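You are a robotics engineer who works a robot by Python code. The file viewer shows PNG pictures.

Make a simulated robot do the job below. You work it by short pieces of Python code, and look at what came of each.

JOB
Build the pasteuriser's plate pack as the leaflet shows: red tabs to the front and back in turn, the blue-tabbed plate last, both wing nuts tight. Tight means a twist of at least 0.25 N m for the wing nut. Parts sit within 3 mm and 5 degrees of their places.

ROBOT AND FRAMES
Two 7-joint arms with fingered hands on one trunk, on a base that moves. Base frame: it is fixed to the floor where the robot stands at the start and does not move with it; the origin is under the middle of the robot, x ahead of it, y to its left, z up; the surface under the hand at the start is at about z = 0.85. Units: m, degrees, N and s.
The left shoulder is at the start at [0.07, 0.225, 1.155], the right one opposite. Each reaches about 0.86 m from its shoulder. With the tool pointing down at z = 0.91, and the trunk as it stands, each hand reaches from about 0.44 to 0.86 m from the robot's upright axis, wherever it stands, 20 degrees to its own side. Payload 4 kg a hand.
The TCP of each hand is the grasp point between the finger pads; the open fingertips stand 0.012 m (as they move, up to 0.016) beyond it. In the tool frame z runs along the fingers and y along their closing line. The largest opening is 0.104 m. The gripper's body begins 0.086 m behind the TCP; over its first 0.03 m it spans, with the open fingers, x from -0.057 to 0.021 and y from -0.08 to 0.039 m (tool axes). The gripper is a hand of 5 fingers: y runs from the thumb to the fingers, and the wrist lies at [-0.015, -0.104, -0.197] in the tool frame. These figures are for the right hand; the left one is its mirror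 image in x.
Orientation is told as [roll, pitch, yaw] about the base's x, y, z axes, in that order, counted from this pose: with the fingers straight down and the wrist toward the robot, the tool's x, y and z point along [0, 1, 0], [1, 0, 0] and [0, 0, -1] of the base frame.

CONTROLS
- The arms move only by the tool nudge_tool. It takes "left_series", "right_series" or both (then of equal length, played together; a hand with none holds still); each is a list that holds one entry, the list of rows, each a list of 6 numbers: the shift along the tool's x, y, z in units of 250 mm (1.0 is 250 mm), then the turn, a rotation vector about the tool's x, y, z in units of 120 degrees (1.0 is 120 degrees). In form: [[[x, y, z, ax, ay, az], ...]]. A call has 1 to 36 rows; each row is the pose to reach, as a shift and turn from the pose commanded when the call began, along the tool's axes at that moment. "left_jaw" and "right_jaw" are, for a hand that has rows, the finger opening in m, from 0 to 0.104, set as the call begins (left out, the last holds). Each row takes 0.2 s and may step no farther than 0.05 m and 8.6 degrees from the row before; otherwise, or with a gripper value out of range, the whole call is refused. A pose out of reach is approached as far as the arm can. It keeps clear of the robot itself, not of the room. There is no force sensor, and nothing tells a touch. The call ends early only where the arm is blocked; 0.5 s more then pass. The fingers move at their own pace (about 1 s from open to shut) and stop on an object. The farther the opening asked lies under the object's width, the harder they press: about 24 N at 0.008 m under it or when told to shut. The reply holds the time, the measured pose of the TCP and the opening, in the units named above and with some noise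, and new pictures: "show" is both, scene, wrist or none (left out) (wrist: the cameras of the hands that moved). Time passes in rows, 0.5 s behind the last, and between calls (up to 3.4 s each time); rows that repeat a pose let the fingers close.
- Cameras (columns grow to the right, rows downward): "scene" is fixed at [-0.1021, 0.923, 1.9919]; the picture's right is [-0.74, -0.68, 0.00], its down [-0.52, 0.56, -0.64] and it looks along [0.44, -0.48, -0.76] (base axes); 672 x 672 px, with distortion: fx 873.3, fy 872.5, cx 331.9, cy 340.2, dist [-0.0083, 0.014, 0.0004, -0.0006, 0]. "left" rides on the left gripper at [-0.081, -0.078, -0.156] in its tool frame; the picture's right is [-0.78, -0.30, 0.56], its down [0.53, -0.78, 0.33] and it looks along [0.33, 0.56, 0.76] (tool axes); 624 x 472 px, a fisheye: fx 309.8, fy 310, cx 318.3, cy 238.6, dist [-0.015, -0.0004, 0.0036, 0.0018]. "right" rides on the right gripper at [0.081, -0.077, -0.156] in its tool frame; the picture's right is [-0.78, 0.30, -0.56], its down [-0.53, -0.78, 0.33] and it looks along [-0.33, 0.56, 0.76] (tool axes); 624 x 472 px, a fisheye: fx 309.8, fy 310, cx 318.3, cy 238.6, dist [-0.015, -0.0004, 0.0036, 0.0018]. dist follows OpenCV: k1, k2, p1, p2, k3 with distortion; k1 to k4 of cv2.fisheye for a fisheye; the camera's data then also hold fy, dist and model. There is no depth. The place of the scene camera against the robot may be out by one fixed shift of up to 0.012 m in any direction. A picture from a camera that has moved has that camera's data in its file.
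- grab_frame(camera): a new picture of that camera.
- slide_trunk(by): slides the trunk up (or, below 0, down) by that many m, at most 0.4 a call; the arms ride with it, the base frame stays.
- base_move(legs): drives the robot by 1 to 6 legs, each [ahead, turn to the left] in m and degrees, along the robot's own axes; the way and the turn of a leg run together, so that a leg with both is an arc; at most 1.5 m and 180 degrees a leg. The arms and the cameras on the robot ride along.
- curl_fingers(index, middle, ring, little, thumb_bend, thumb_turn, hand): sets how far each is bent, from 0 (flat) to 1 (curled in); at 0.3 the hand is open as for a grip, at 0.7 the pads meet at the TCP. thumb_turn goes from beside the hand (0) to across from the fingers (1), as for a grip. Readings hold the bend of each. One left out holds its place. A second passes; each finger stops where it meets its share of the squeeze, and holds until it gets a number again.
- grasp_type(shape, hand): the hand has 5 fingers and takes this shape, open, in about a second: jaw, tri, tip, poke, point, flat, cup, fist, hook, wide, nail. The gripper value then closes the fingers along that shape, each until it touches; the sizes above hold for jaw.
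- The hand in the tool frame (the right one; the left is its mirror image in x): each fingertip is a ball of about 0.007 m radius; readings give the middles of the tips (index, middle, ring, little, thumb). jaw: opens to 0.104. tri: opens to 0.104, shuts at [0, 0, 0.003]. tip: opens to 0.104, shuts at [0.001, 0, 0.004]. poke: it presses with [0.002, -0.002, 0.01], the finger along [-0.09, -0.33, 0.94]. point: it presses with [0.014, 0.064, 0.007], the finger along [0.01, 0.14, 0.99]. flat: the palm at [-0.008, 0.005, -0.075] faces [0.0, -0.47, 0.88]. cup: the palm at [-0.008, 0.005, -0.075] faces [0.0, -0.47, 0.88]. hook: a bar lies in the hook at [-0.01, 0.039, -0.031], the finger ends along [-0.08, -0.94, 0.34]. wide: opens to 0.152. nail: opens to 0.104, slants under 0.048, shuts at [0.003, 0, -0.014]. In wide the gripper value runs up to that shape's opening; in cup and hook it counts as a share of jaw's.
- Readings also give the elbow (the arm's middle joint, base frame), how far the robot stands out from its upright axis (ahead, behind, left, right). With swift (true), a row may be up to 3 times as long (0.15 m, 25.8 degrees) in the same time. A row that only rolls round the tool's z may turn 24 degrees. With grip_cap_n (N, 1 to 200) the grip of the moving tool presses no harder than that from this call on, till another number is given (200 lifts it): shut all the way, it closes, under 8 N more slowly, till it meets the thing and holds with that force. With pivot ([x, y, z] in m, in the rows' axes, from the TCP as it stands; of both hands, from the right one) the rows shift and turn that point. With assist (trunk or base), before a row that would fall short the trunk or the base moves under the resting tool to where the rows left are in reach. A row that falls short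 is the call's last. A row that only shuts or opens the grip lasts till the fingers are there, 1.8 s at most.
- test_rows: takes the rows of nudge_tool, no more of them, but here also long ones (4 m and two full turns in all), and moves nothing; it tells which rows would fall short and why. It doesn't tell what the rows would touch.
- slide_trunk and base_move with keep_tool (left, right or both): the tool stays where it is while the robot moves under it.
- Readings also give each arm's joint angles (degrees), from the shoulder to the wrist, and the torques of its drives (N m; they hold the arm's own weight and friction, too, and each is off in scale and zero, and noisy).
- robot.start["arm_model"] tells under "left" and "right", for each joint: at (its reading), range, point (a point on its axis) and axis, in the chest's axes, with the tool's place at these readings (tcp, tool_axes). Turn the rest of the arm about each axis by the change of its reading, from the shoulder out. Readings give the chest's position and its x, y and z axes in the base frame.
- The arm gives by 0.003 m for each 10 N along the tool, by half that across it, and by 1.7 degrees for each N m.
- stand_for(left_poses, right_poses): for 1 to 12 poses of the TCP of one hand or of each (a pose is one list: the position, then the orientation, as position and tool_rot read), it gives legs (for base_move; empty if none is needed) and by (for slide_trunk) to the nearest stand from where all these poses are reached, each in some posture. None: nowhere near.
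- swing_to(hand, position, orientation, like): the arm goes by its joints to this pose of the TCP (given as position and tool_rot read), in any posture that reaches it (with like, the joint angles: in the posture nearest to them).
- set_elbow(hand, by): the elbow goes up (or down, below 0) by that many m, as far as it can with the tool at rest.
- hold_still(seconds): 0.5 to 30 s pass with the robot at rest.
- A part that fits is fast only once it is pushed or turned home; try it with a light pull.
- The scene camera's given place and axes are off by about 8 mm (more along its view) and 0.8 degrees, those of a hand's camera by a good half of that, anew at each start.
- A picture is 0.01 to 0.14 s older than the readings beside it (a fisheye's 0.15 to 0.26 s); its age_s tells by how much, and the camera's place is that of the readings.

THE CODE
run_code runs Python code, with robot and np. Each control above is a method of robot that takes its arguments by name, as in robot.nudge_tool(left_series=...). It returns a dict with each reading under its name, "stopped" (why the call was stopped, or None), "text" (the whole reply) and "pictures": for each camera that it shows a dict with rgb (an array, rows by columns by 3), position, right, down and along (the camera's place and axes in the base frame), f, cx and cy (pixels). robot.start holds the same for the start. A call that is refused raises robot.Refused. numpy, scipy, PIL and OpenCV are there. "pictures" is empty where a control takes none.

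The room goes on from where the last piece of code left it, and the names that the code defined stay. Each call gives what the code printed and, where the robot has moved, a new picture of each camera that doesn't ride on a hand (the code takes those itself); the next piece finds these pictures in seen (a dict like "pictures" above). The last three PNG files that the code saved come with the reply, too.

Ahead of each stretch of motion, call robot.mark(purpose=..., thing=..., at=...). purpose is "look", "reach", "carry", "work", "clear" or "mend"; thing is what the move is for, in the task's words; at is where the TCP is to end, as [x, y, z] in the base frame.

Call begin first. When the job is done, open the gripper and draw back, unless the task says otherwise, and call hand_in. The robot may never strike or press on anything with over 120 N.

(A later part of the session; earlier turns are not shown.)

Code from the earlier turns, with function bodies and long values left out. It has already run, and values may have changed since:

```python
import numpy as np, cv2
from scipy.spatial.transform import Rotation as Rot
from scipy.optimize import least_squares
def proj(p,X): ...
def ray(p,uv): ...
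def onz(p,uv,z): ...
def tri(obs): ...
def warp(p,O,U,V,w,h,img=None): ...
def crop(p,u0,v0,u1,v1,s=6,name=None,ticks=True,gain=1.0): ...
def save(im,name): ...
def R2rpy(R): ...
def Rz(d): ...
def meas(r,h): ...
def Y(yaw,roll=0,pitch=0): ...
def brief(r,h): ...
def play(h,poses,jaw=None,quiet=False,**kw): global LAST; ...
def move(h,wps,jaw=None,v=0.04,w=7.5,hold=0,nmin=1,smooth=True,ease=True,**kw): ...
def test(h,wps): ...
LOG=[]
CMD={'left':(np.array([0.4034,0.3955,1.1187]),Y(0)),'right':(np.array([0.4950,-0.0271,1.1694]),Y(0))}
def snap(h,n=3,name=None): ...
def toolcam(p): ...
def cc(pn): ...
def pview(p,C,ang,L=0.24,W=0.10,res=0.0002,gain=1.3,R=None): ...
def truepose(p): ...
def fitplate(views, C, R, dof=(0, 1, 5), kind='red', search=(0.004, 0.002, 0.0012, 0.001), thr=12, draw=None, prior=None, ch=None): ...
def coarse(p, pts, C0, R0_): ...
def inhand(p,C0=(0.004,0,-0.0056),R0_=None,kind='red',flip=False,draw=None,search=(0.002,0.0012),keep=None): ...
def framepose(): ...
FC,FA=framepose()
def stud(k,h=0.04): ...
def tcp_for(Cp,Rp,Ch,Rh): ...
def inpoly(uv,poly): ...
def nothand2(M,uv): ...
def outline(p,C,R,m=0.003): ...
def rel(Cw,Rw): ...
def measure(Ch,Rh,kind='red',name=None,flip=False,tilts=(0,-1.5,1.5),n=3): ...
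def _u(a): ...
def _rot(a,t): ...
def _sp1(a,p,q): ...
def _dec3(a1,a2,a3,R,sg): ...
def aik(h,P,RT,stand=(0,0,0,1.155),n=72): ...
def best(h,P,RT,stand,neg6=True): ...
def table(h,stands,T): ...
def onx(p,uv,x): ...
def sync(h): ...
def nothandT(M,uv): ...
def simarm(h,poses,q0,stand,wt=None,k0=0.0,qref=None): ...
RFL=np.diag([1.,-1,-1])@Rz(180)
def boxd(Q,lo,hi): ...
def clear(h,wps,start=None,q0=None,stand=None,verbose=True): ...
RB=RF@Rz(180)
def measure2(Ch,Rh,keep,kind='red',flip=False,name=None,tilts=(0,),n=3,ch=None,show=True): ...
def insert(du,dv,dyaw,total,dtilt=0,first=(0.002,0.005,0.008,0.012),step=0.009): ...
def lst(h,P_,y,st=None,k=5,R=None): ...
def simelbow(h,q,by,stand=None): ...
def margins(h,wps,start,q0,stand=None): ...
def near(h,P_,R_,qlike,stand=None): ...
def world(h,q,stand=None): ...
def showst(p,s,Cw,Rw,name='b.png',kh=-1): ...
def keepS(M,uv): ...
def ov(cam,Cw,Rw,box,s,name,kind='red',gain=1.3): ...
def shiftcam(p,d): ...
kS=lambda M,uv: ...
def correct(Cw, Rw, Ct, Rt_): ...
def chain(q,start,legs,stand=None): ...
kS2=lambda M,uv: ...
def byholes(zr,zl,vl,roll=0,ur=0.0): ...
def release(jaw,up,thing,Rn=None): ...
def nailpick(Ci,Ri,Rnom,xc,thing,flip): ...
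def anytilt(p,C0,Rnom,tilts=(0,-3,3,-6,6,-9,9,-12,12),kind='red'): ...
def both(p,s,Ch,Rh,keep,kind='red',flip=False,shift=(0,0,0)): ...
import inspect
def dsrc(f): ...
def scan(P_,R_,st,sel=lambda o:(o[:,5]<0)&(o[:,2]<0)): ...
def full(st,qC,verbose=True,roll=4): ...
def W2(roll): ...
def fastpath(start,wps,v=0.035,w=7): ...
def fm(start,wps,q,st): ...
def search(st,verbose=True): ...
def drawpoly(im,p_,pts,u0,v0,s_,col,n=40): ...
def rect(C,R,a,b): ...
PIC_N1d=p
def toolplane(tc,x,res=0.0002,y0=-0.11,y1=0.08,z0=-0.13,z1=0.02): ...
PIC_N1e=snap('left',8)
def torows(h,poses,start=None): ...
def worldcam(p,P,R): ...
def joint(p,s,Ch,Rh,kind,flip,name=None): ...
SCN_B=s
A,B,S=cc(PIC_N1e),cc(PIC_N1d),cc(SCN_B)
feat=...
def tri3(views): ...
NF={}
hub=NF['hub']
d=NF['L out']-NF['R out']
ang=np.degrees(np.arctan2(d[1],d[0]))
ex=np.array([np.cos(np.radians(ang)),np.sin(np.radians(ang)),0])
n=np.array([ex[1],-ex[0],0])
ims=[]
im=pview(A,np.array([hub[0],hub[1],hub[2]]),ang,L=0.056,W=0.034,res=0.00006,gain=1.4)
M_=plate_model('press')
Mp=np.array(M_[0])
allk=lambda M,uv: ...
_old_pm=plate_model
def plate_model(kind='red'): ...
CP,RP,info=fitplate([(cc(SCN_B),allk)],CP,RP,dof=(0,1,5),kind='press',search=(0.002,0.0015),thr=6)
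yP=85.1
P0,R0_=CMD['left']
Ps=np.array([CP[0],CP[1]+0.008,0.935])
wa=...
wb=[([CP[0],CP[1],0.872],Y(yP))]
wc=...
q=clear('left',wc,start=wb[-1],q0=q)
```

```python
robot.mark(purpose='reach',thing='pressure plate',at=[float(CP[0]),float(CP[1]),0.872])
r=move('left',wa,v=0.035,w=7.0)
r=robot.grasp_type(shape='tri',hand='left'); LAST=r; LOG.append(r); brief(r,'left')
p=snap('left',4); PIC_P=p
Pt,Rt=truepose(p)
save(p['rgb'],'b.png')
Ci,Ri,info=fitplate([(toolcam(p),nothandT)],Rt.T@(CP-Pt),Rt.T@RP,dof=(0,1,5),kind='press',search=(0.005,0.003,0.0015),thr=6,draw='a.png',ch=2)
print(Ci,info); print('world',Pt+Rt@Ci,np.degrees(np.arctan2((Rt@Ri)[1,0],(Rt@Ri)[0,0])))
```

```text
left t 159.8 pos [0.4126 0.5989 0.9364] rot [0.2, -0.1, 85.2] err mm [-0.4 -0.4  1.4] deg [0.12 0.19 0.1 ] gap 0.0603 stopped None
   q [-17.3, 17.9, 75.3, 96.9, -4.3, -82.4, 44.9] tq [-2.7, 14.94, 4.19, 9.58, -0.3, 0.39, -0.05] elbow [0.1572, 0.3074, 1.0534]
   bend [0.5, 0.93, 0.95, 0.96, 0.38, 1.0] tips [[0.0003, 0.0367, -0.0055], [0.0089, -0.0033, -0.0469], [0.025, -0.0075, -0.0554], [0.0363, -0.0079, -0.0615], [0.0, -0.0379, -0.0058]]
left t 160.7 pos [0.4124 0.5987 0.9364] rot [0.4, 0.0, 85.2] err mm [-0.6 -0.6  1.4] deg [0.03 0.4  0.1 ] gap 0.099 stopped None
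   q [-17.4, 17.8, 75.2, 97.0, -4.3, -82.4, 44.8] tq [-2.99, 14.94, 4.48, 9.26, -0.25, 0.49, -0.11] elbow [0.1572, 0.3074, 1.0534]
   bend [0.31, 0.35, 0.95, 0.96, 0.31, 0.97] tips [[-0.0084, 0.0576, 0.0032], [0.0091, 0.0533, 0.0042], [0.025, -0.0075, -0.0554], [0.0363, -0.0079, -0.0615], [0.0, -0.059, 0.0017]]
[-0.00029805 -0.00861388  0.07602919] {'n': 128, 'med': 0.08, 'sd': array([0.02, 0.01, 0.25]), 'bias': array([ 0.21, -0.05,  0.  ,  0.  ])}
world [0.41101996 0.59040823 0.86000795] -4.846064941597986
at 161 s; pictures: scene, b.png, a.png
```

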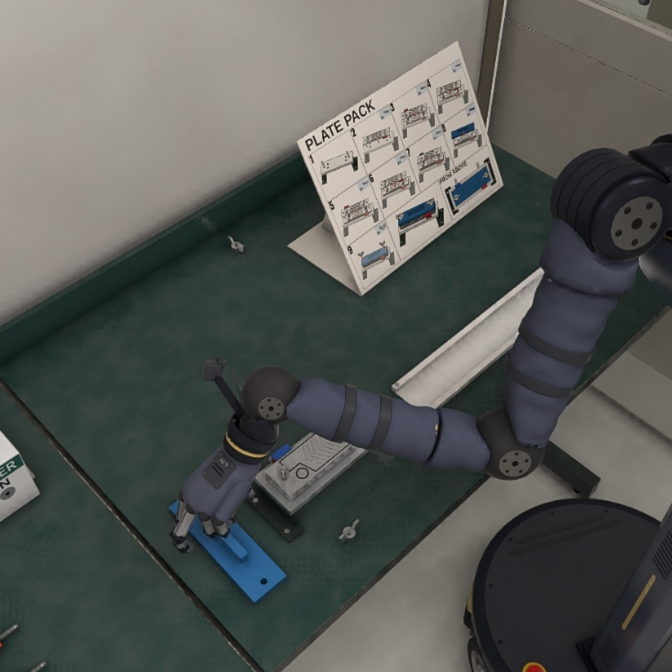

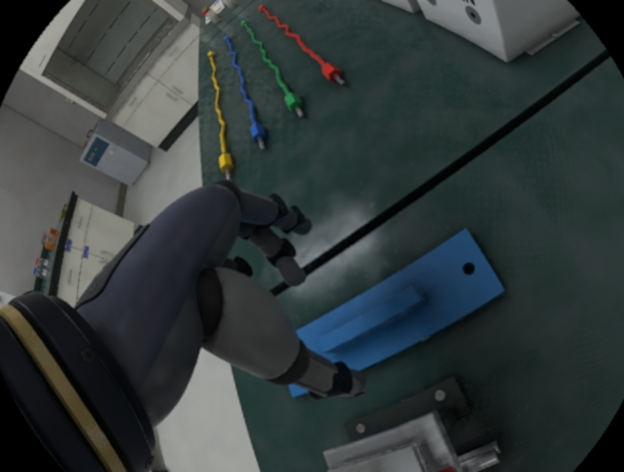

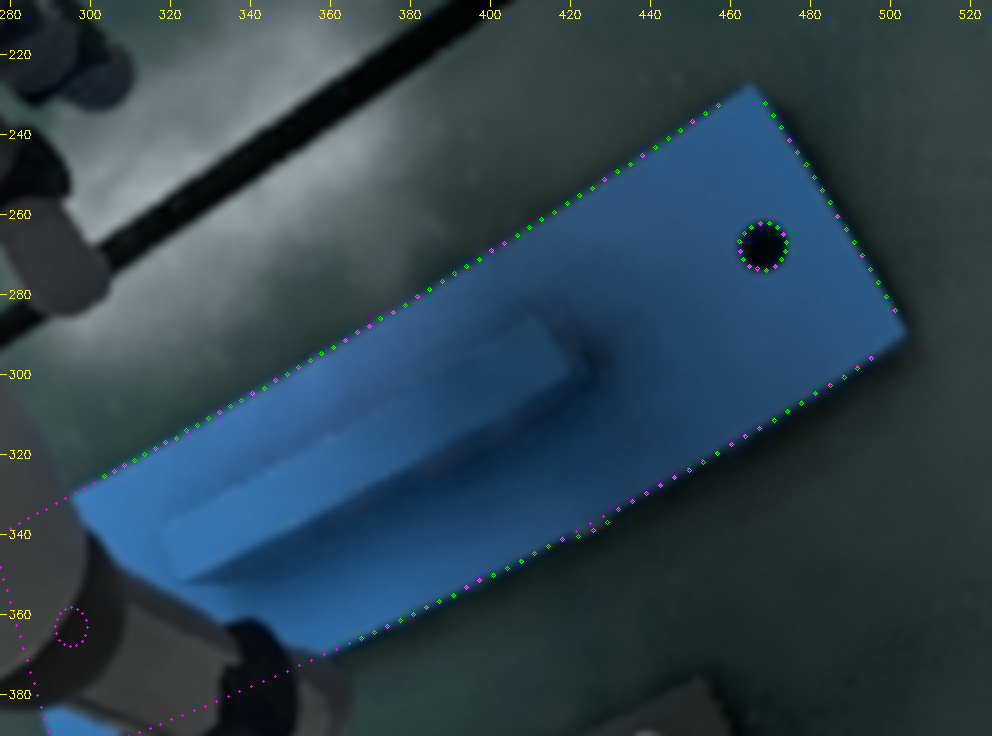

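```python
A=cc(PIC_P); S=cc(SCN_B)
print(tri3([(A,(324,351.5)),(S,(247.3,552.3))]), tri3([(A,(422,299)),(S,(209,510.7))]))
print('hole',tri3([(A,(468.3,268)),(S,(190,501.6))]))
Cj,Rj,info=fitplate([(A,nothandT),(S,allk)],CP,RP,dof=(0,1,2,5),kind='press',search=(0.003,0.0015),thr=6,ch=2); print(Cj,info)
for z in (0.875,0.877,0.879,0.881):
    a=onz(A,(324,351.5),z)[0]; b=onz(A,(422,299),z)[0]; c=Pt+Rt@Ci
    print(z,(RP.T@(a-c)).round(4),(RP.T@(b-c)).round(4))
```

```text
(array([0.3682853 , 0.58812238, 0.87704911]), [0.42, 0.42]) (array([0.45609831, 0.58037935, 0.87815832]), [0.41, 0.41])
hole (array([0.49640135, 0.58373264, 0.86109302]), [0.91, 0.91])
[0.41188558 0.59086772 0.85890573] {'n': 321, 'med': 0.24, 'sd': array([0.15, 0.03, 0.11, 0.58]), 'bias': array([0.15, 0.05, 0.  , 0.  ])}
0.875 [-0.0438 -0.0057  0.015 ] [ 0.045  -0.0056  0.015 ]
0.877 [-0.0426 -0.0063  0.017 ] [ 0.0453 -0.0062  0.017 ]
0.879 [-0.0415 -0.0068  0.019 ] [ 0.0457 -0.0067  0.019 ]
0.881 [-0.0403 -0.0074  0.021 ] [ 0.046  -0.0073  0.021 ]
at 161 s; pictures: none, as the robot has not moved
```

```python
P0,R0_=CMD['left']
G=np.array([0.4122,0.5911,0.8708]); Rg=Y(85.1)
r=move('left',[(G+[0,0.003,0.03],Rg),(G,Rg)],jaw=0.036,v=0.014,w=5,grip_cap_n=200)
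r=play('left',[(G,Rg)],jaw=0.0)
gap=r['left_finger_gap']
if 0.005<gap<0.016:
    robot.mark(purpose='carry',thing='pressure plate',at=[float(a) for a in FC+[0,0,0.04]])
    r=play('left',[(G+[0,0,z],Rg) for z in (0.003,0.009,0.017,0.025,0.025)],jaw=0.0)
    p=snap('left',3)
    Ch,Rh,info=fitplate([(toolcam(p),nothandT)],[0,0,0.012],Rg.T@RP,dof=range(6),kind='press',search=(0.004,0.002,0.0012),thr=6,draw='a.png',ch=2)
    print(Ch,np.degrees(Rot.from_matrix(Rh@(Rg.T@RP).T).as_rotvec()),info)
    save(p['rgb'],'b.png')
```

```text
left t 162.6 pos [0.4126 0.5911 0.8727] rot [0.3, -0.1, 85.2] err mm [0.4 0.  1.9] deg [0.13 0.29 0.1 ] gap 0.0364 stopped None
   q [-15.5, 14.4, 72.6, 89.5, -7.7, -72.4, 47.9] tq [-2.63, 12.57, 3.99, 8.86, -0.22, 0.31, -0.14] elbow [0.155, 0.2864, 1.0407]
   bend [0.56, 0.56, 0.95, 0.96, 0.56, 1.0] tips [[-0.0093, 0.0253, 0.0039], [0.0091, 0.025, 0.0043], [0.025, -0.0075, -0.0554], [0.0363, -0.0079, -0.0615], [-0.0004, -0.0271, 0.0028]]
left t 163.3 pos [0.4122 0.5913 0.8729] rot [0.2, -0.1, 85.3] err mm [0.  0.2 2.1] deg [0.12 0.19 0.2 ] gap 0.0234 stopped None
   q [-15.5, 14.3, 72.7, 89.6, -7.8, -72.4, 47.9] tq [-2.6, 12.43, 3.54, 8.3, -0.09, 0.12, -0.16] elbow [0.1566, 0.284, 1.0428]
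   bend [0.61, 0.62, 0.95, 0.96, 0.6, 1.0] tips [[-0.0082, 0.0184, 0.0035], [0.0091, 0.0164, 0.0037], [0.025, -0.0075, -0.0554], [0.0357, -0.0094, -0.0624], [-0.0013, -0.0206, 0.0029]]
at 163 s; pictures: scene
```

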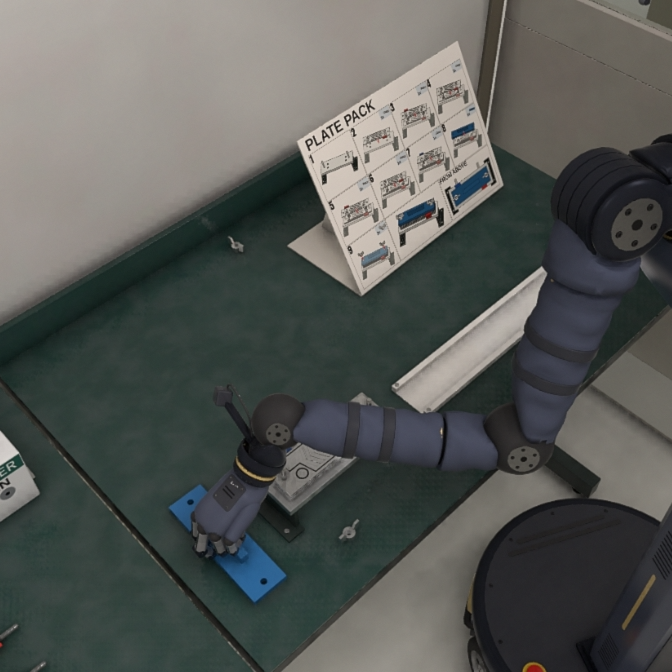

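```python
g=robot.grab_frame(camera='left'); print([k for k in g.keys()]); print(g['text'][:600])
p=snap('left',4); crop(p,200,170,520,420,3,'a.png',gain=1.5)
s=snap('scene',4); crop(s,160,475,300,615,7,'b.png',gain=1.4)
```

```text
['stopped', 'text', 'taken', 'pictures']
taken
at 163 s; pictures: a.png, b.png
```

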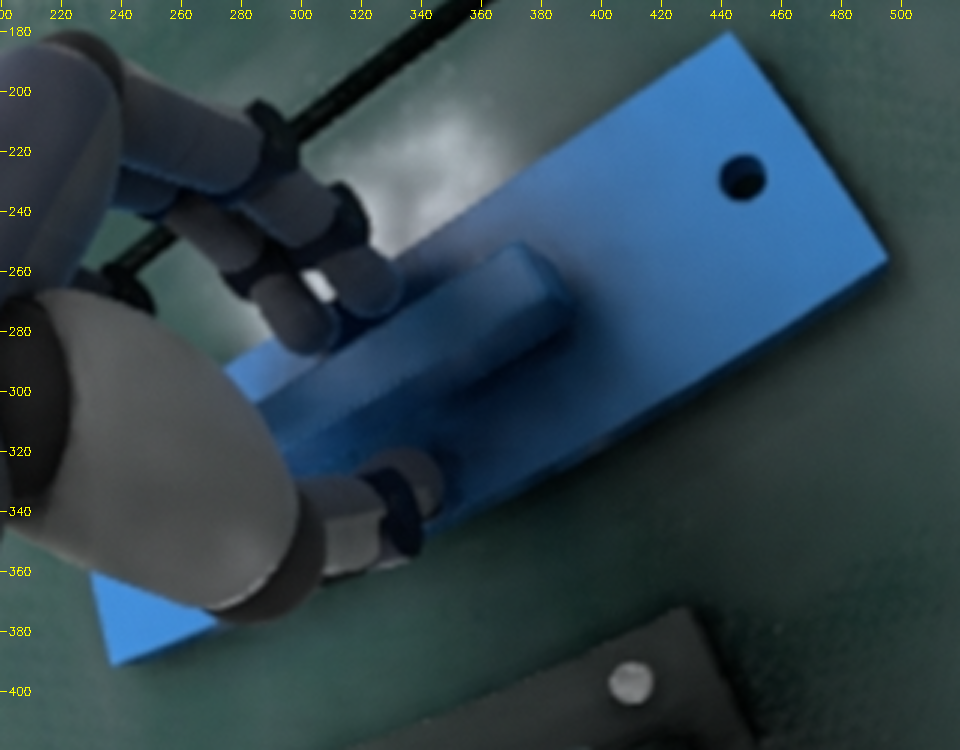

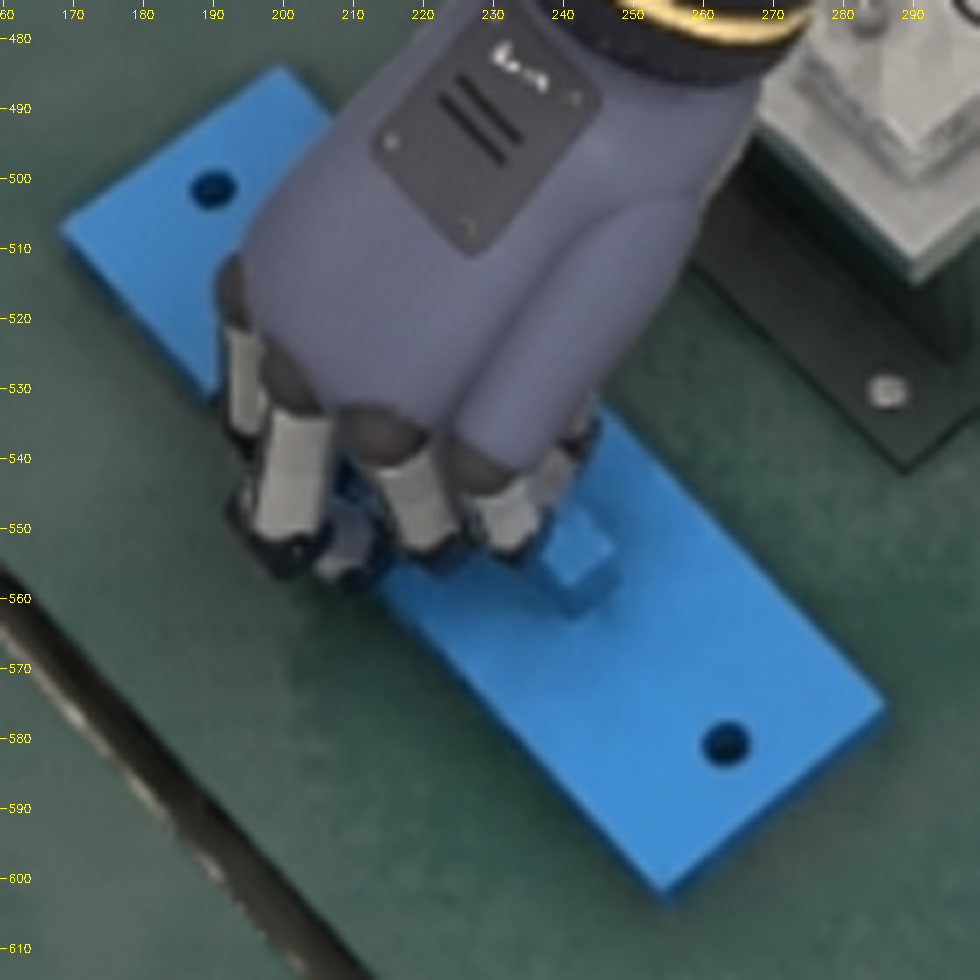

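```python
G=G+[0,0,0.002]
r=play('left',[(G,Rg),(G,Rg),(G,Rg)],jaw=0.0)
p=snap('left',2); crop(p,200,170,520,420,3,'a.png',gain=1.5)
```

```text
left t 164.4 pos [0.4122 0.5903 0.8714] rot [0.3, 0.0, 85.3] err mm [ 0.  -0.8 -1.4] deg [0.03 0.3  0.2 ] gap 0.0074 stopped None
   q [-15.5, 14.2, 72.6, 89.9, -7.8, -72.7, 47.9] tq [-2.48, 15.09, 4.28, 10.57, -0.36, 0.65, -0.04] elbow [0.1566, 0.284, 1.0428]
   bend [0.67, 0.68, 0.98, 0.99, 0.65, 1.0] tips [[-0.009, 0.0098, 0.0036], [0.0088, 0.01, 0.0035], [0.0243, -0.0069, -0.0599], [0.0359, -0.0077, -0.0661], [0.0, -0.0132, 0.003]]
at 164 s; pictures: scene, a.png
```

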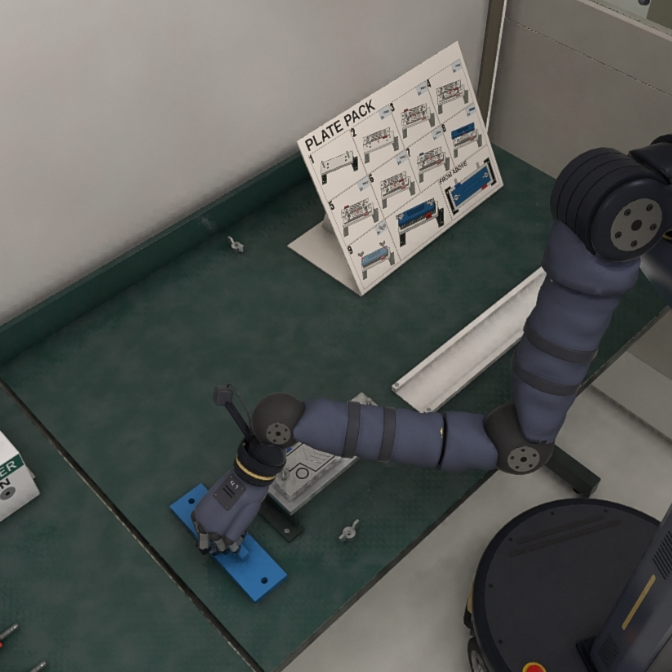

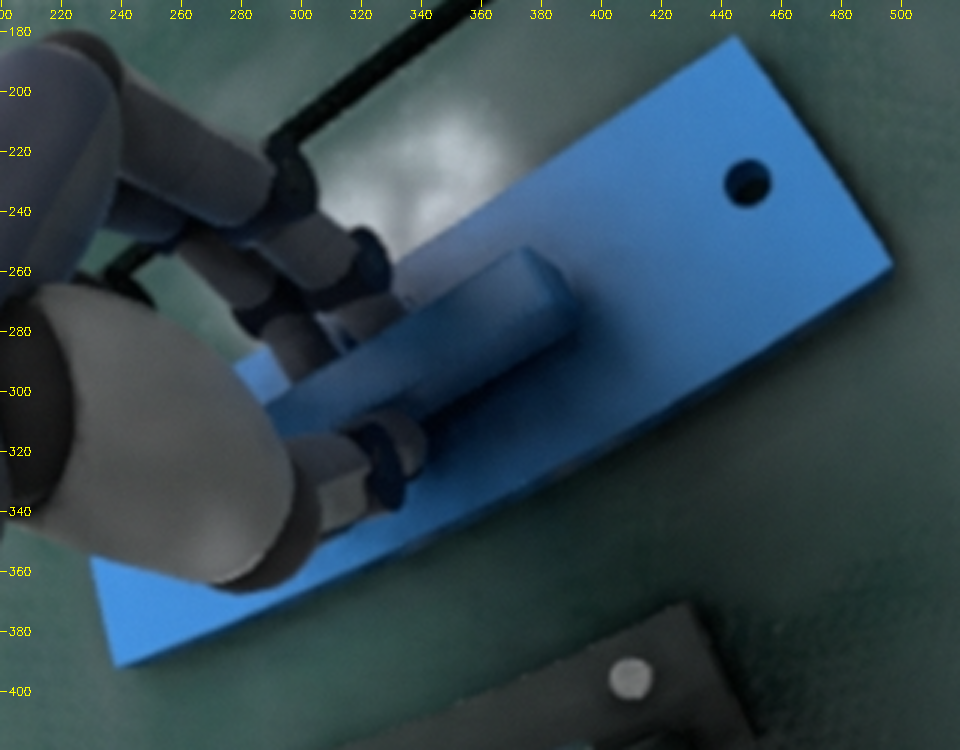

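```python
robot.mark(purpose='carry',thing='pressure plate',at=[float(a) for a in FC+[0,0,0.04]])
r=play('left',[(G+[0,0,z],Rg) for z in (0.004,0.011,0.019,0.025,0.025)])
p=snap('left',3)
RPn=Rg.T@RP
Ch,Rh,info=fitplate([(toolcam(p),nothandT)],[0,-0.001,0.012],RPn,dof=range(6),kind='press',search=(0.004,0.002,0.0012),thr=6,draw='a.png',ch=2)
print(Ch,np.degrees(Rot.from_matrix(Rh@RPn.T).as_rotvec()),info,RPn.round(2))
```

```text
left t 165.6 pos [0.4123 0.5927 0.8981] rot [0.2, 0.0, 85.1] err mm [0.1 1.6 0.3] deg [0.02 0.2  0.  ] gap 0.0062 stopped None
   q [-16.0, 15.0, 73.7, 93.8, -6.7, -77.0, 46.4] tq [-2.83, 16.4, 4.83, 11.23, -0.35, 0.7, -0.1] elbow [0.1534, 0.2923, 1.0441]
   bend [0.67, 0.68, 1.0, 1.0, 0.65, 1.0] tips [[-0.009, 0.0098, 0.0036], [0.0103, 0.0105, 0.0041], [0.0256, -0.0053, -0.0651], [0.0369, -0.0055, -0.0693], [0.0, -0.0132, 0.003]]
[ 0.00020793 -0.00201833  0.01171202] [ 2.06128699 -1.17687204  0.28336712] {'n': 87, 'med': 0.1, 'sd': array([0.04, 0.23, 0.44, 4.31, 4.27, 1.29]), 'bias': array([-0.04, -0.15,  0.  ,  0.  ])} [[-1.  0.  0.]
 [ 0.  1.  0.]
 [ 0.  0. -1.]]
at 166 s; pictures: scene, a.png
```

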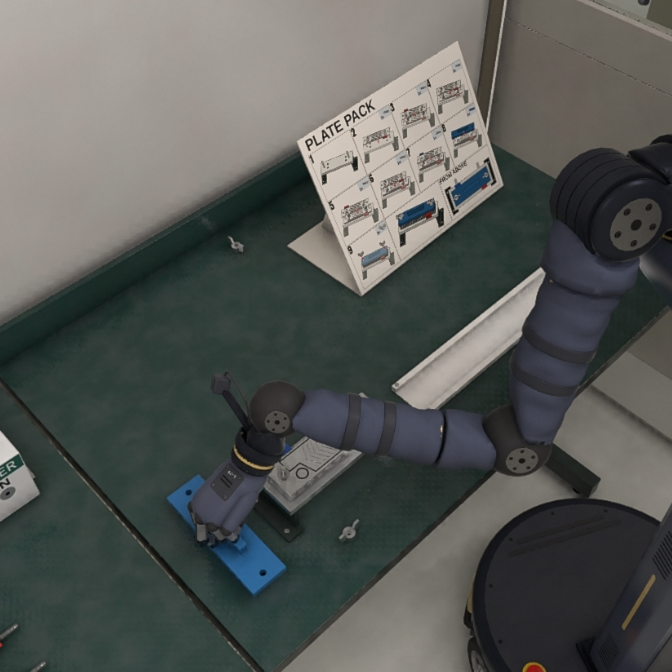

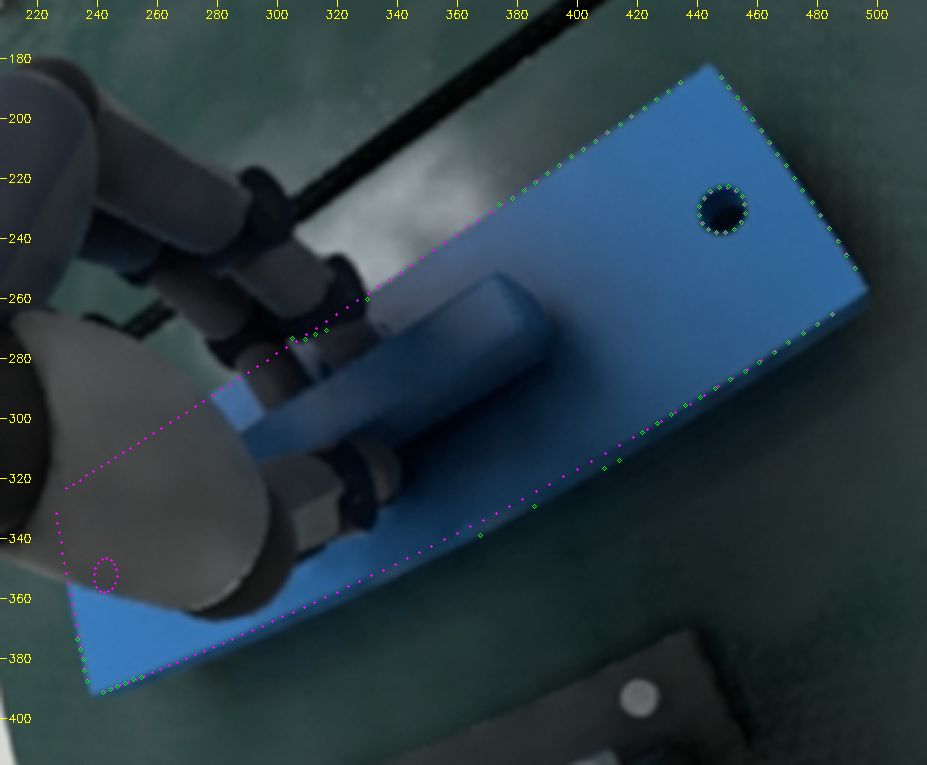

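```python
Pe,Re=tcp_for(FC+[0,0,0.058],RB,Ch,RPn@np.eye(3) if False else Rot.from_rotvec(np.radians([0.8,-0.8,0.28])).as_matrix()@RPn)
print(Pe,R2rpy(Re))
P0,R0_=CMD['left']
wc=[(P0+[0,0,0.04],Y(83)),([0.412,0.572,0.986],Y(68)),([0.398,0.47,0.992],Y(22)),(Pe+[0,0.008,0.008],Rz(3)@Re),(Pe,Re)]
t=test('left',wc); print(t[:30])
if t.startswith('every'):
    r=move('left',wc,v=0.028,w=5.5,hold=2)
p=snap('left',4); s=snap('scene',6)
Ch2,Rh2,info=fitplate([(toolcam(p),nothandT)],Ch,Rh,dof=range(6),kind='press',search=(0.003,0.002,0.0012),thr=5,draw='a.png',ch=2)
print(Ch2,np.degrees(Rot.from_matrix(Rh2@RPn.T).as_rotvec()),info)
crop(s,230,380,400,530,6,'b.png',gain=1.3)
```

```text
[0.38962268 0.40205439 0.98011383] [ 0.7980941  -0.80192571 -3.53395573]
every row is in reach
left fin
left t 170.0 pos [0.39   0.4021 0.982 ] rot [0.7, -0.9, -3.4] err mm [0.4 0.  1.9] deg [-0.1  -0.09  0.13] gap 0.0066 stopped None
   q [-43.4, 4.0, 70.9, 125.0, 58.0, -70.4, -23.8] tq [-5.42, 8.59, 7.91, 8.41, 0.47, 0.88, -0.08] elbow [0.0039, 0.306, 1.1048]
   bend [0.69, 0.68, 1.0, 1.0, 0.64, 1.0] tips [[-0.0062, 0.0082, 0.0037], [0.0099, 0.0101, 0.0044], [0.0256, -0.0039, -0.0662], [0.0372, -0.0044, -0.0714], [0.0022, -0.0139, 0.0014]]
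[ 0.01637356 -0.05186712 -0.11160897] [53.50023071 -2.68107185  6.56508379] {'n': 31, 'med': 0.18, 'sd': array([ 1.18,  2.71,  6.5 , 36.28,  2.46,  3.72]), 'bias': array([0.14, 0.  , 0.  , 0.  ])}
at 170 s; pictures: scene, a.png, b.png
```

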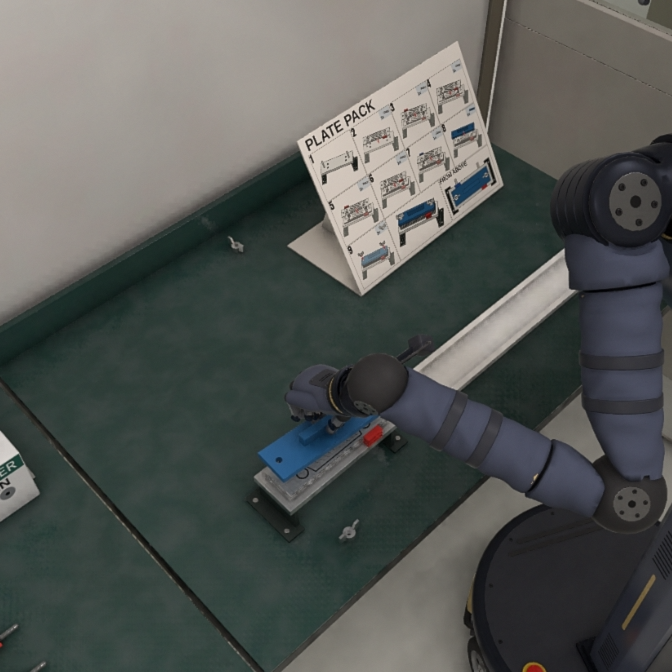

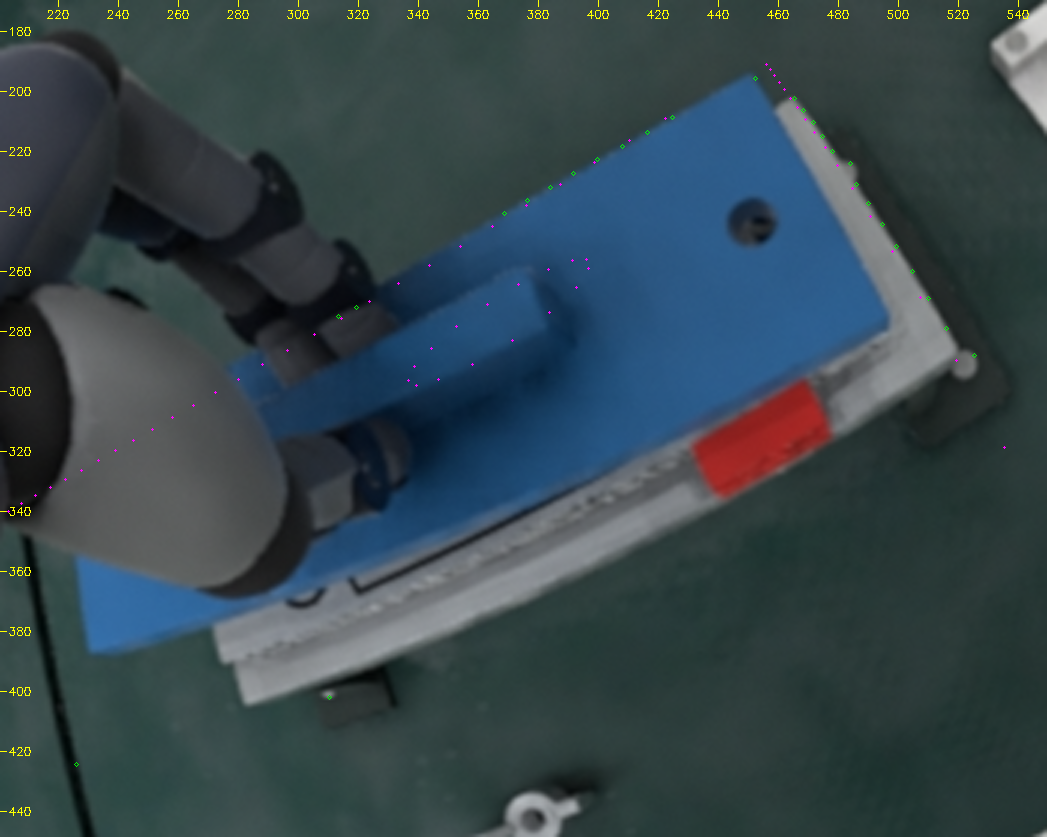

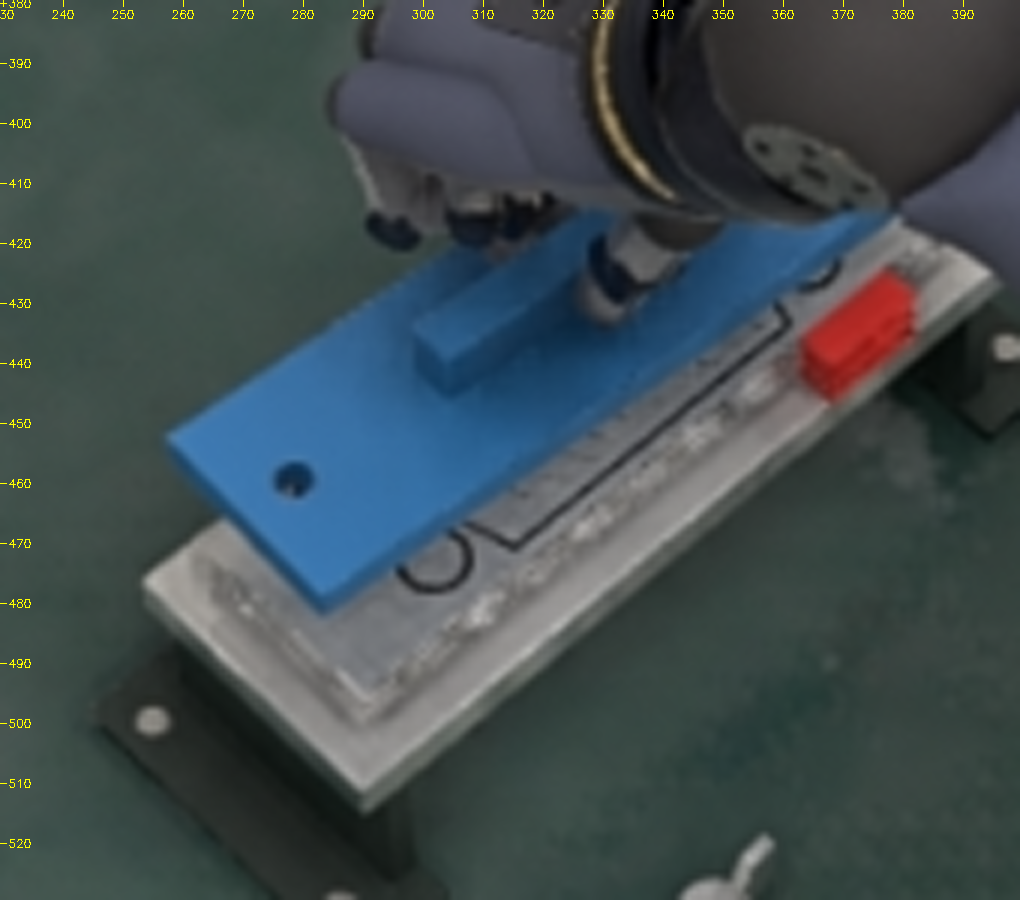

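```python
TP=0.009
_pm2=plate_model
def plate_model(kind='red'):
    if kind=='box':
        Mp,Mn,Mk=_pm2('press'); Mp=np.array(Mp);Mn=np.array(Mn);Mk=np.array(Mk)
        e=(np.abs(Mp[:,0])>0.0999)|(np.abs(Mp[:,1])>0.0289)
        return np.vstack([Mp,Mp[e]-[0,0,TP]]),np.vstack([Mn,Mn[e]]),np.r_[Mk,Mk[e]]
    return _pm2(kind)
def blue(v):
    v=dict(v); a=np.asarray(v['rgb'],np.float32); b=np.clip(a[...,2]-a[...,0],0,255)*1.5
    v['rgb']=np.dstack([b,b,b]); return v
def silkeep(v,C,R,extra):
    Mp,Mn,Mk=plate_model('box'); cam=R.T@(np.array(v['position'])-C)
    outer=(np.abs(Mp[:,0])>0.0999)|(np.abs(Mp[:,1])>0.0289)
    facing=((cam-Mp)*Mn).sum(1)>0
    k=(~outer)|(outer&facing&(Mp[:,2]<-1e-6))|(outer&~facing&(Mp[:,2]>-1e-6))
    return lambda M,uv: k&extra(M,uv)
def hand_ok(M,uv):  # not the parts under fingers and thumb
    return ~(((uv[:,0]>281)&(uv[:,0]<338)&(uv[:,1]<300))|((uv[:,0]<=281)&(uv[:,1]<362))|((uv[:,0]>255)&(uv[:,0]<305)&(uv[:,1]<372)))
def scene_ok(M,uv): return ~(((uv[:,1]<424)&(uv[:,0]<350))|(uv[:,1]<418))
def pressfit(p,s,C,R,search=(0.004,0.002,0.0012),dof=range(6),show=True):
    Pt,Rt=truepose(p); P2,R2=meas(LAST,'left')
    Pm=(Pt+P2)/2; Rm=Rot.from_matrix(np.array([Rt,R2])).mean().as_matrix()
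    wc=blue(worldcam(p,Pm,Rm)); sc=blue(cc(s))
    vs=[(wc,silkeep(wc,C,R,hand_ok)),(sc,silkeep(sc,C,R,scene_ok))]
    C,R,info=fitplate(vs,C,R,dof=dof,kind='box',search=search,thr=6,ch=0,draw='a.png' if show else None)
    print('press:',rel(C,R@Rz(180)),info)
    if show:
        fitplate(vs[::-1],C,R,dof=(0,),kind='box',search=(0.001,),thr=6,ch=0,draw='b.png')
    return C,R,Rm.T@(C-Pm),Rm.T@R
wc=cc(p); sc=cc(s)
obs=[(wc,(451,243.5),(0.085,0,0)),(wc,(451,194),(0.1,0.029,0)),(wc,(497,276),(0.1,-0.029,0)),(wc,(231,387),(-0.1,-0.029,0)),(sc,(278.6,459.3),(-0.085,0,0)),(sc,(257,452.3),(-0.1,0.029,0)),(sc,(283.7,479),(-0.1,-0.029,0))]
def rs(x):
    R=Rot.from_rotvec(x[3:]).as_matrix()@RB
    return np.concatenate([proj(v,np.array([x[:3]+R@np.array(m)]))[0]-uv for v,uv,m in obs])
so=least_squares(rs,np.r_[FC+[0,0,0.058],0,0,0]); print(so.fun.round(1))
Cw=so.x[:3];Rw=Rot.from_rotvec(so.x[3:]).as_matrix()@RB; print(rel(Cw,Rw@Rz(180)))
Cw,Rw,Ch,Rh=pressfit(p,s,Cw,Rw,search=(0.002,0.0012))
print(Ch,np.degrees(Rot.from_matrix(Rh@RFL.T).as_rotvec()))
```

```text
[ 0.3  0.8 -0.2 -0.2  0.2 -0.6 -0.2 -0.   0.   0.4  0.3 -0.3 -0.7  0.4]
right hole-tip [ 3.22  6.89 12.15] left hole-tip [ 2.78 -3.67 18.25] rot [-0.08 -2.06 -3.56]
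press: right hole-tip [ 2.87  6.3  13.95] left hole-tip [ 2.51 -3.9  18.38] rot [ 0.8  -1.52 -3.43] {'n': 238, 'med': 0.11, 'sd': array([0.06, 0.03, 0.12, 1.71, 2.76, 0.71]), 'bias': array([-0.16, -0.22,  0.  ,  0.  ])}
[ 0.00259733 -0.00285863  0.01287963] [1.69080402 0.73598849 3.82153414]
at 170 s; pictures: a.png, b.png
```

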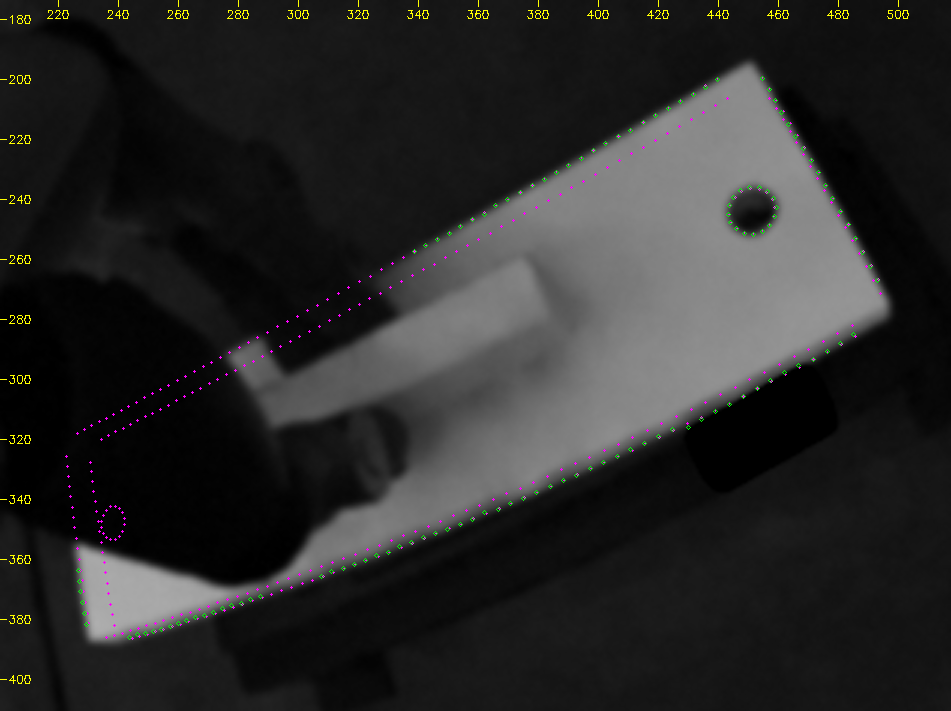

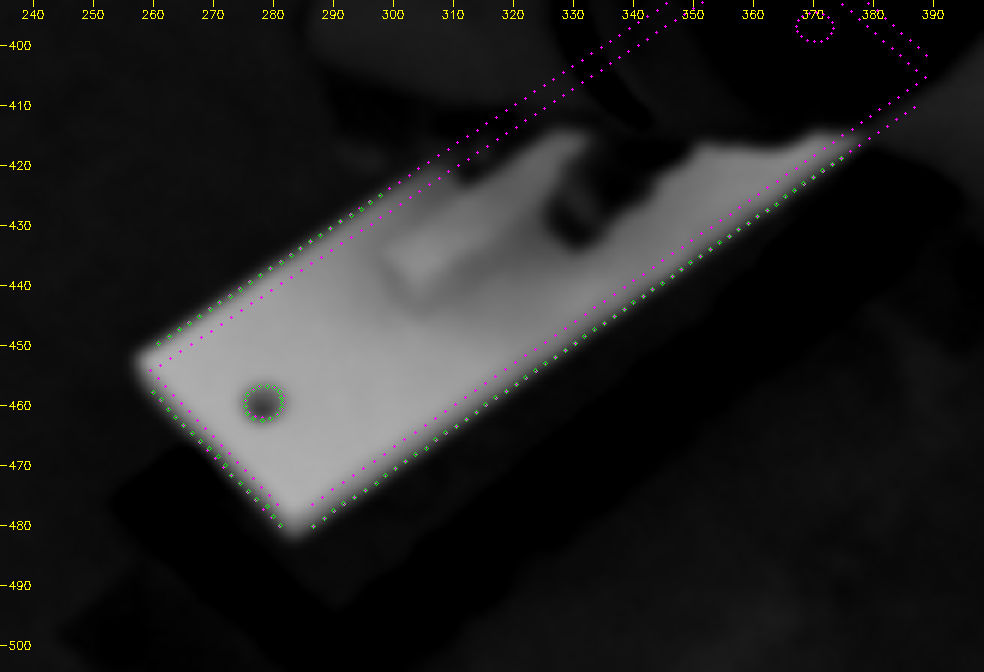

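```python
Pn,Rn=correct(Cw,Rw,FC+[0,0,0.0535],RB)
r=move('left',[(Pn,Rn)],v=0.003,w=1.3,hold=1,ease=False)
p=snap('left',4); s=snap('scene',6)
Pt,Rt=truepose(p)
Cw,Rw,Ch,Rh=pressfit(p,s,Pt+Rt@Ch,Rt@Rh,search=(0.003,0.002,0.0012))
print(Ch,np.degrees(Rot.from_matrix(Rh@RFL.T).as_rotvec()))
showst(p,s,Cw,Rw,'b.png')
```

```text
left t 171.0 pos [0.3909 0.3993 0.9762] rot [-0.7, -1.5, 0.1] err mm [ 0.2 -0.5  0.6] deg [0.05 0.05 0.17] gap 0.006 stopped None
   q [-42.1, 2.6, 70.6, 125.2, 56.1, -69.8, -21.0] tq [-4.77, 7.4, 7.81, 9.56, 0.36, 1.08, -0.03] elbow [0.0014, 0.2972, 1.0995]
   bend [0.68, 0.69, 1.0, 1.0, 0.65, 1.0] tips [[-0.0047, 0.0094, 0.0042], [0.0099, 0.0101, 0.0044], [0.0256, -0.0039, -0.0662], [0.0372, -0.0044, -0.0714], [0.0011, -0.0142, 0.0029]]
press: right hole-tip [-0.35 -9.9  10.47] left hole-tip [-1.39  8.85 12.36] rot [ 0.63 -0.6   6.33] {'n': 246, 'med': 0.11, 'sd': array([0.06, 0.03, 0.12, 1.39, 2.39, 0.56]), 'bias': array([-0.26, -0.16,  0.  ,  0.  ])}
[ 0.00159112 -0.00306285  0.01204259] [ 2.09268189  1.36321523 -2.39105578]
at 171 s; pictures: scene, a.png, b.png
```

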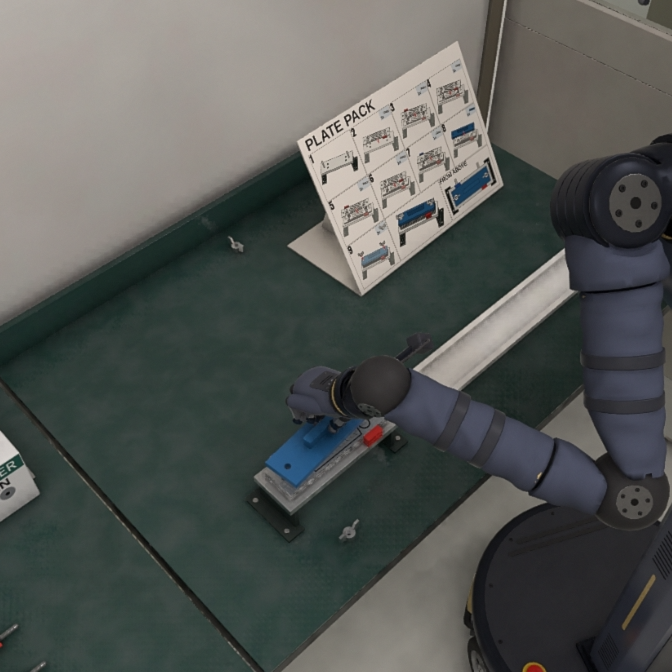

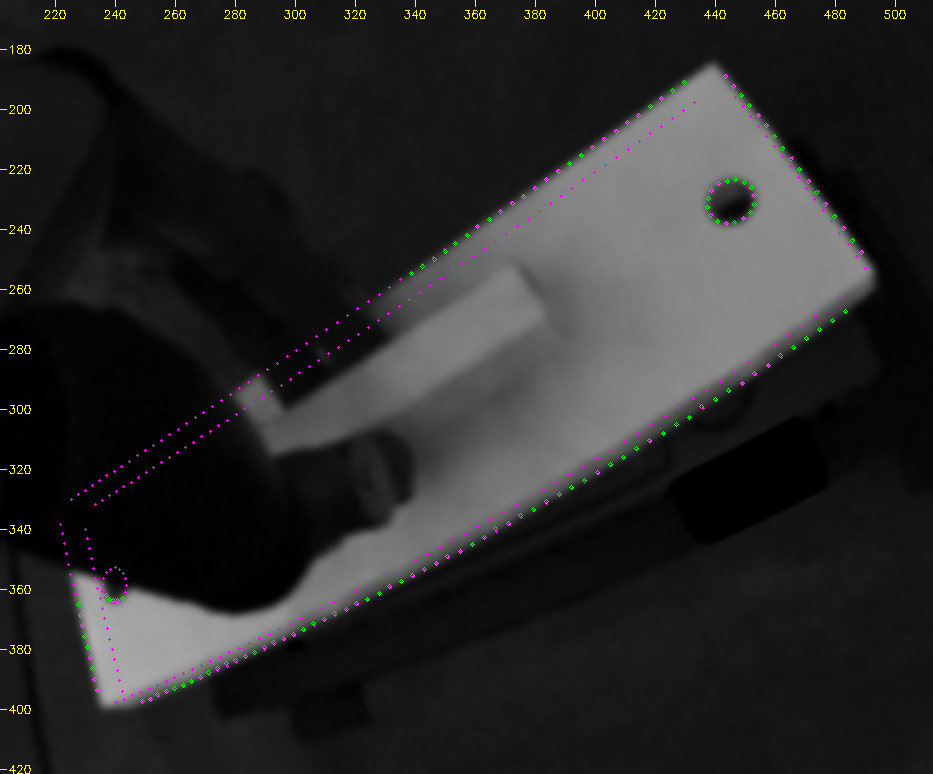

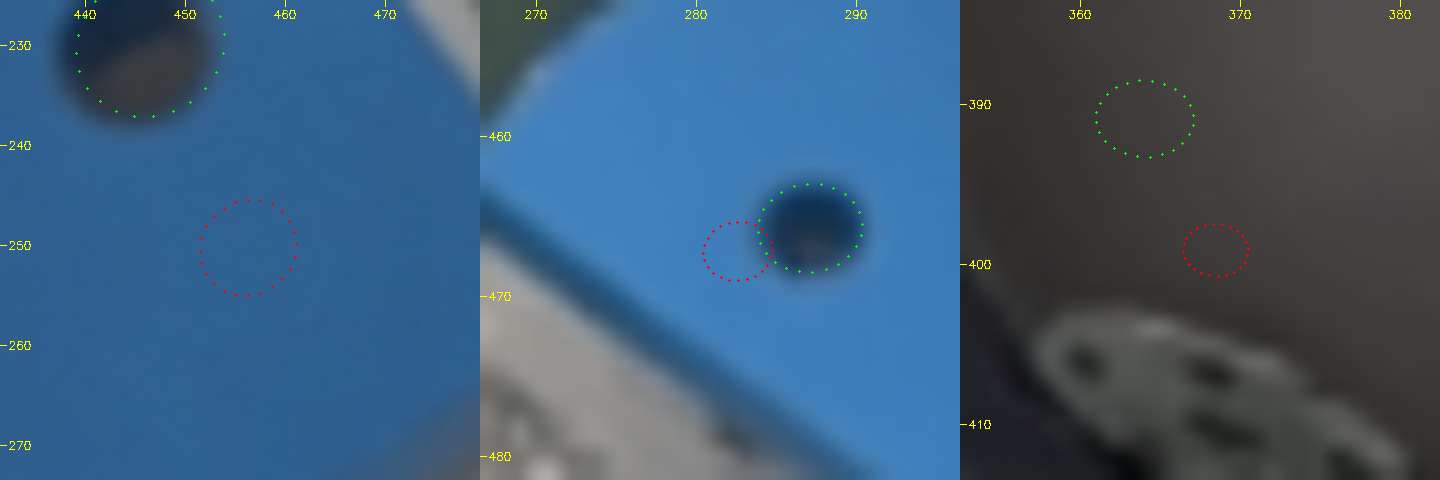

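```python
def watch(sec=0.5,show=False):
    global LAST,Cw,Rw,Ch,Rh,p,s
    r=robot.hold_still(seconds=sec); LAST=r; LOG.append(r)
    p=snap('left',2); s=snap('scene',3)
    Pt,Rt=truepose(p)
    best_=None
    wc=blue(toolcam(p))
    for dy in (-6,-3,0,3,6):
        R0=Rot.from_rotvec([0,0,np.radians(dy)]).as_matrix()@Rh
        try: C,R,info=fitplate([(wc,silkeep(wc,Ch,R0,hand_ok))],Ch,R0,dof=(0,1,5),kind='box',search=(0.003,0.0015),thr=6,ch=0)
        except Exception: continue
        sc_=info['n']/(info['med']+0.2)
        if best_ is None or sc_>best_[0]: best_=(sc_,C,R)
    Cw,Rw,Ch,Rh=pressfit(p,s,Pt+Rt@best_[1],Rt@best_[2],search=(0.002,0.0012),show=show)
    print('   t',r['time'],'in hand',(Ch*1000).round(1),np.degrees(Rot.from_matrix(Rh@RFL.T).as_rotvec()).round(2),r['left_finger_gap'],[r['left_fingertips'][i] for i in (0,1,4)])
for i in range(3): watch()
```

```text
press: right hole-tip [-0.46 -9.96 10.92] left hole-tip [-1.5   8.7  12.16] rot [ 0.22 -0.4   6.3 ] {'n': 247, 'med': 0.13, 'sd': array([0.08, 0.04, 0.16, 1.78, 3.19, 0.79]), 'bias': array([-0.27, -0.12,  0.  ,  0.  ])}
   t 171.5 in hand [ 1.5 -3.1 12. ] [ 1.7   1.14 -2.37] 0.006 [[-0.0047, 0.0094, 0.0042], [0.0099, 0.0101, 0.0044], [0.0011, -0.0142, 0.0029]]
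press: right hole-tip [-0.39 -9.27 10.23] left hole-tip [-1.22  7.39 12.12] rot [ 0.34 -0.62  5.63] {'n': 245, 'med': 0.18, 'sd': array([0.15, 0.06, 0.27, 2.93, 5.11, 1.32]), 'bias': array([-0.17, -0.16,  0.  ,  0.  ])}
   t 172.0 in hand [ 1.6 -2.8 12.4] [ 1.81  1.35 -1.7 ] 0.006 [[-0.0047, 0.0094, 0.0042], [0.0099, 0.0101, 0.0044], [0.0011, -0.0142, 0.0029]]
press: right hole-tip [-0.38 -8.28 11.03] left hole-tip [-1.09  7.19 12.35] rot [ 0.08 -0.44  5.22] {'n': 245, 'med': 0.13, 'sd': array([0.09, 0.04, 0.18, 1.9 , 3.55, 0.83]), 'bias': array([-0.32, -0.12,  0.  ,  0.  ])}
   t 172.5 in hand [ 1.7 -3.1 11.9] [ 1.56  1.16 -1.3 ] 0.006 [[-0.0047, 0.0094, 0.0042], [0.0099, 0.0101, 0.0044], [0.0011, -0.0142, 0.0029]]
at 172 s; pictures: scene
```

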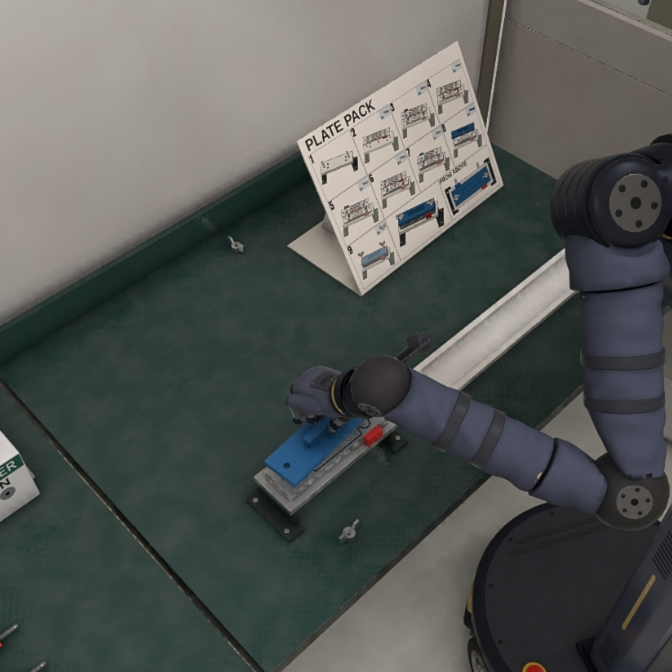

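```python
watch(1.0); watch(0.5,show=True)
crop(p,230,200,420,380,5,'b.png',gain=1.7)
```

```text
press: right hole-tip [-0.31 -8.61  7.6 ] left hole-tip [-1.01  5.95 12.49] rot [-0.89 -1.69  4.9 ] {'n': 228, 'med': 0.25, 'sd': array([0.24, 0.09, 0.48, 5.97, 8.68, 1.82]), 'bias': array([ 0.04, -0.07,  0.  ,  0.  ])}
   t 173.5 in hand [ 1.8 -2.4 13.5] [ 0.54  2.36 -0.95] 0.0061 [[-0.0047, 0.0094, 0.0042], [0.0099, 0.0101, 0.0044], [0.0021, -0.0145, 0.0018]]
press: right hole-tip [-0.12 -4.46 10.83] left hole-tip [-0.3   3.33 12.41] rot [ 0.51 -0.52  2.63] {'n': 238, 'med': 0.14, 'sd': array([0.08, 0.04, 0.17, 1.78, 3.52, 0.75]), 'bias': array([-0.31, -0.15,  0.  ,  0.  ])}
   t 174.0 in hand [ 2.2 -3.1 12. ] [2.   1.22 1.29] 0.0061 [[-0.0047, 0.0094, 0.0042], [0.0099, 0.0101, 0.0044], [0.0025, -0.0134, 0.0017]]
at 174 s; pictures: scene, a.png, b.png
```

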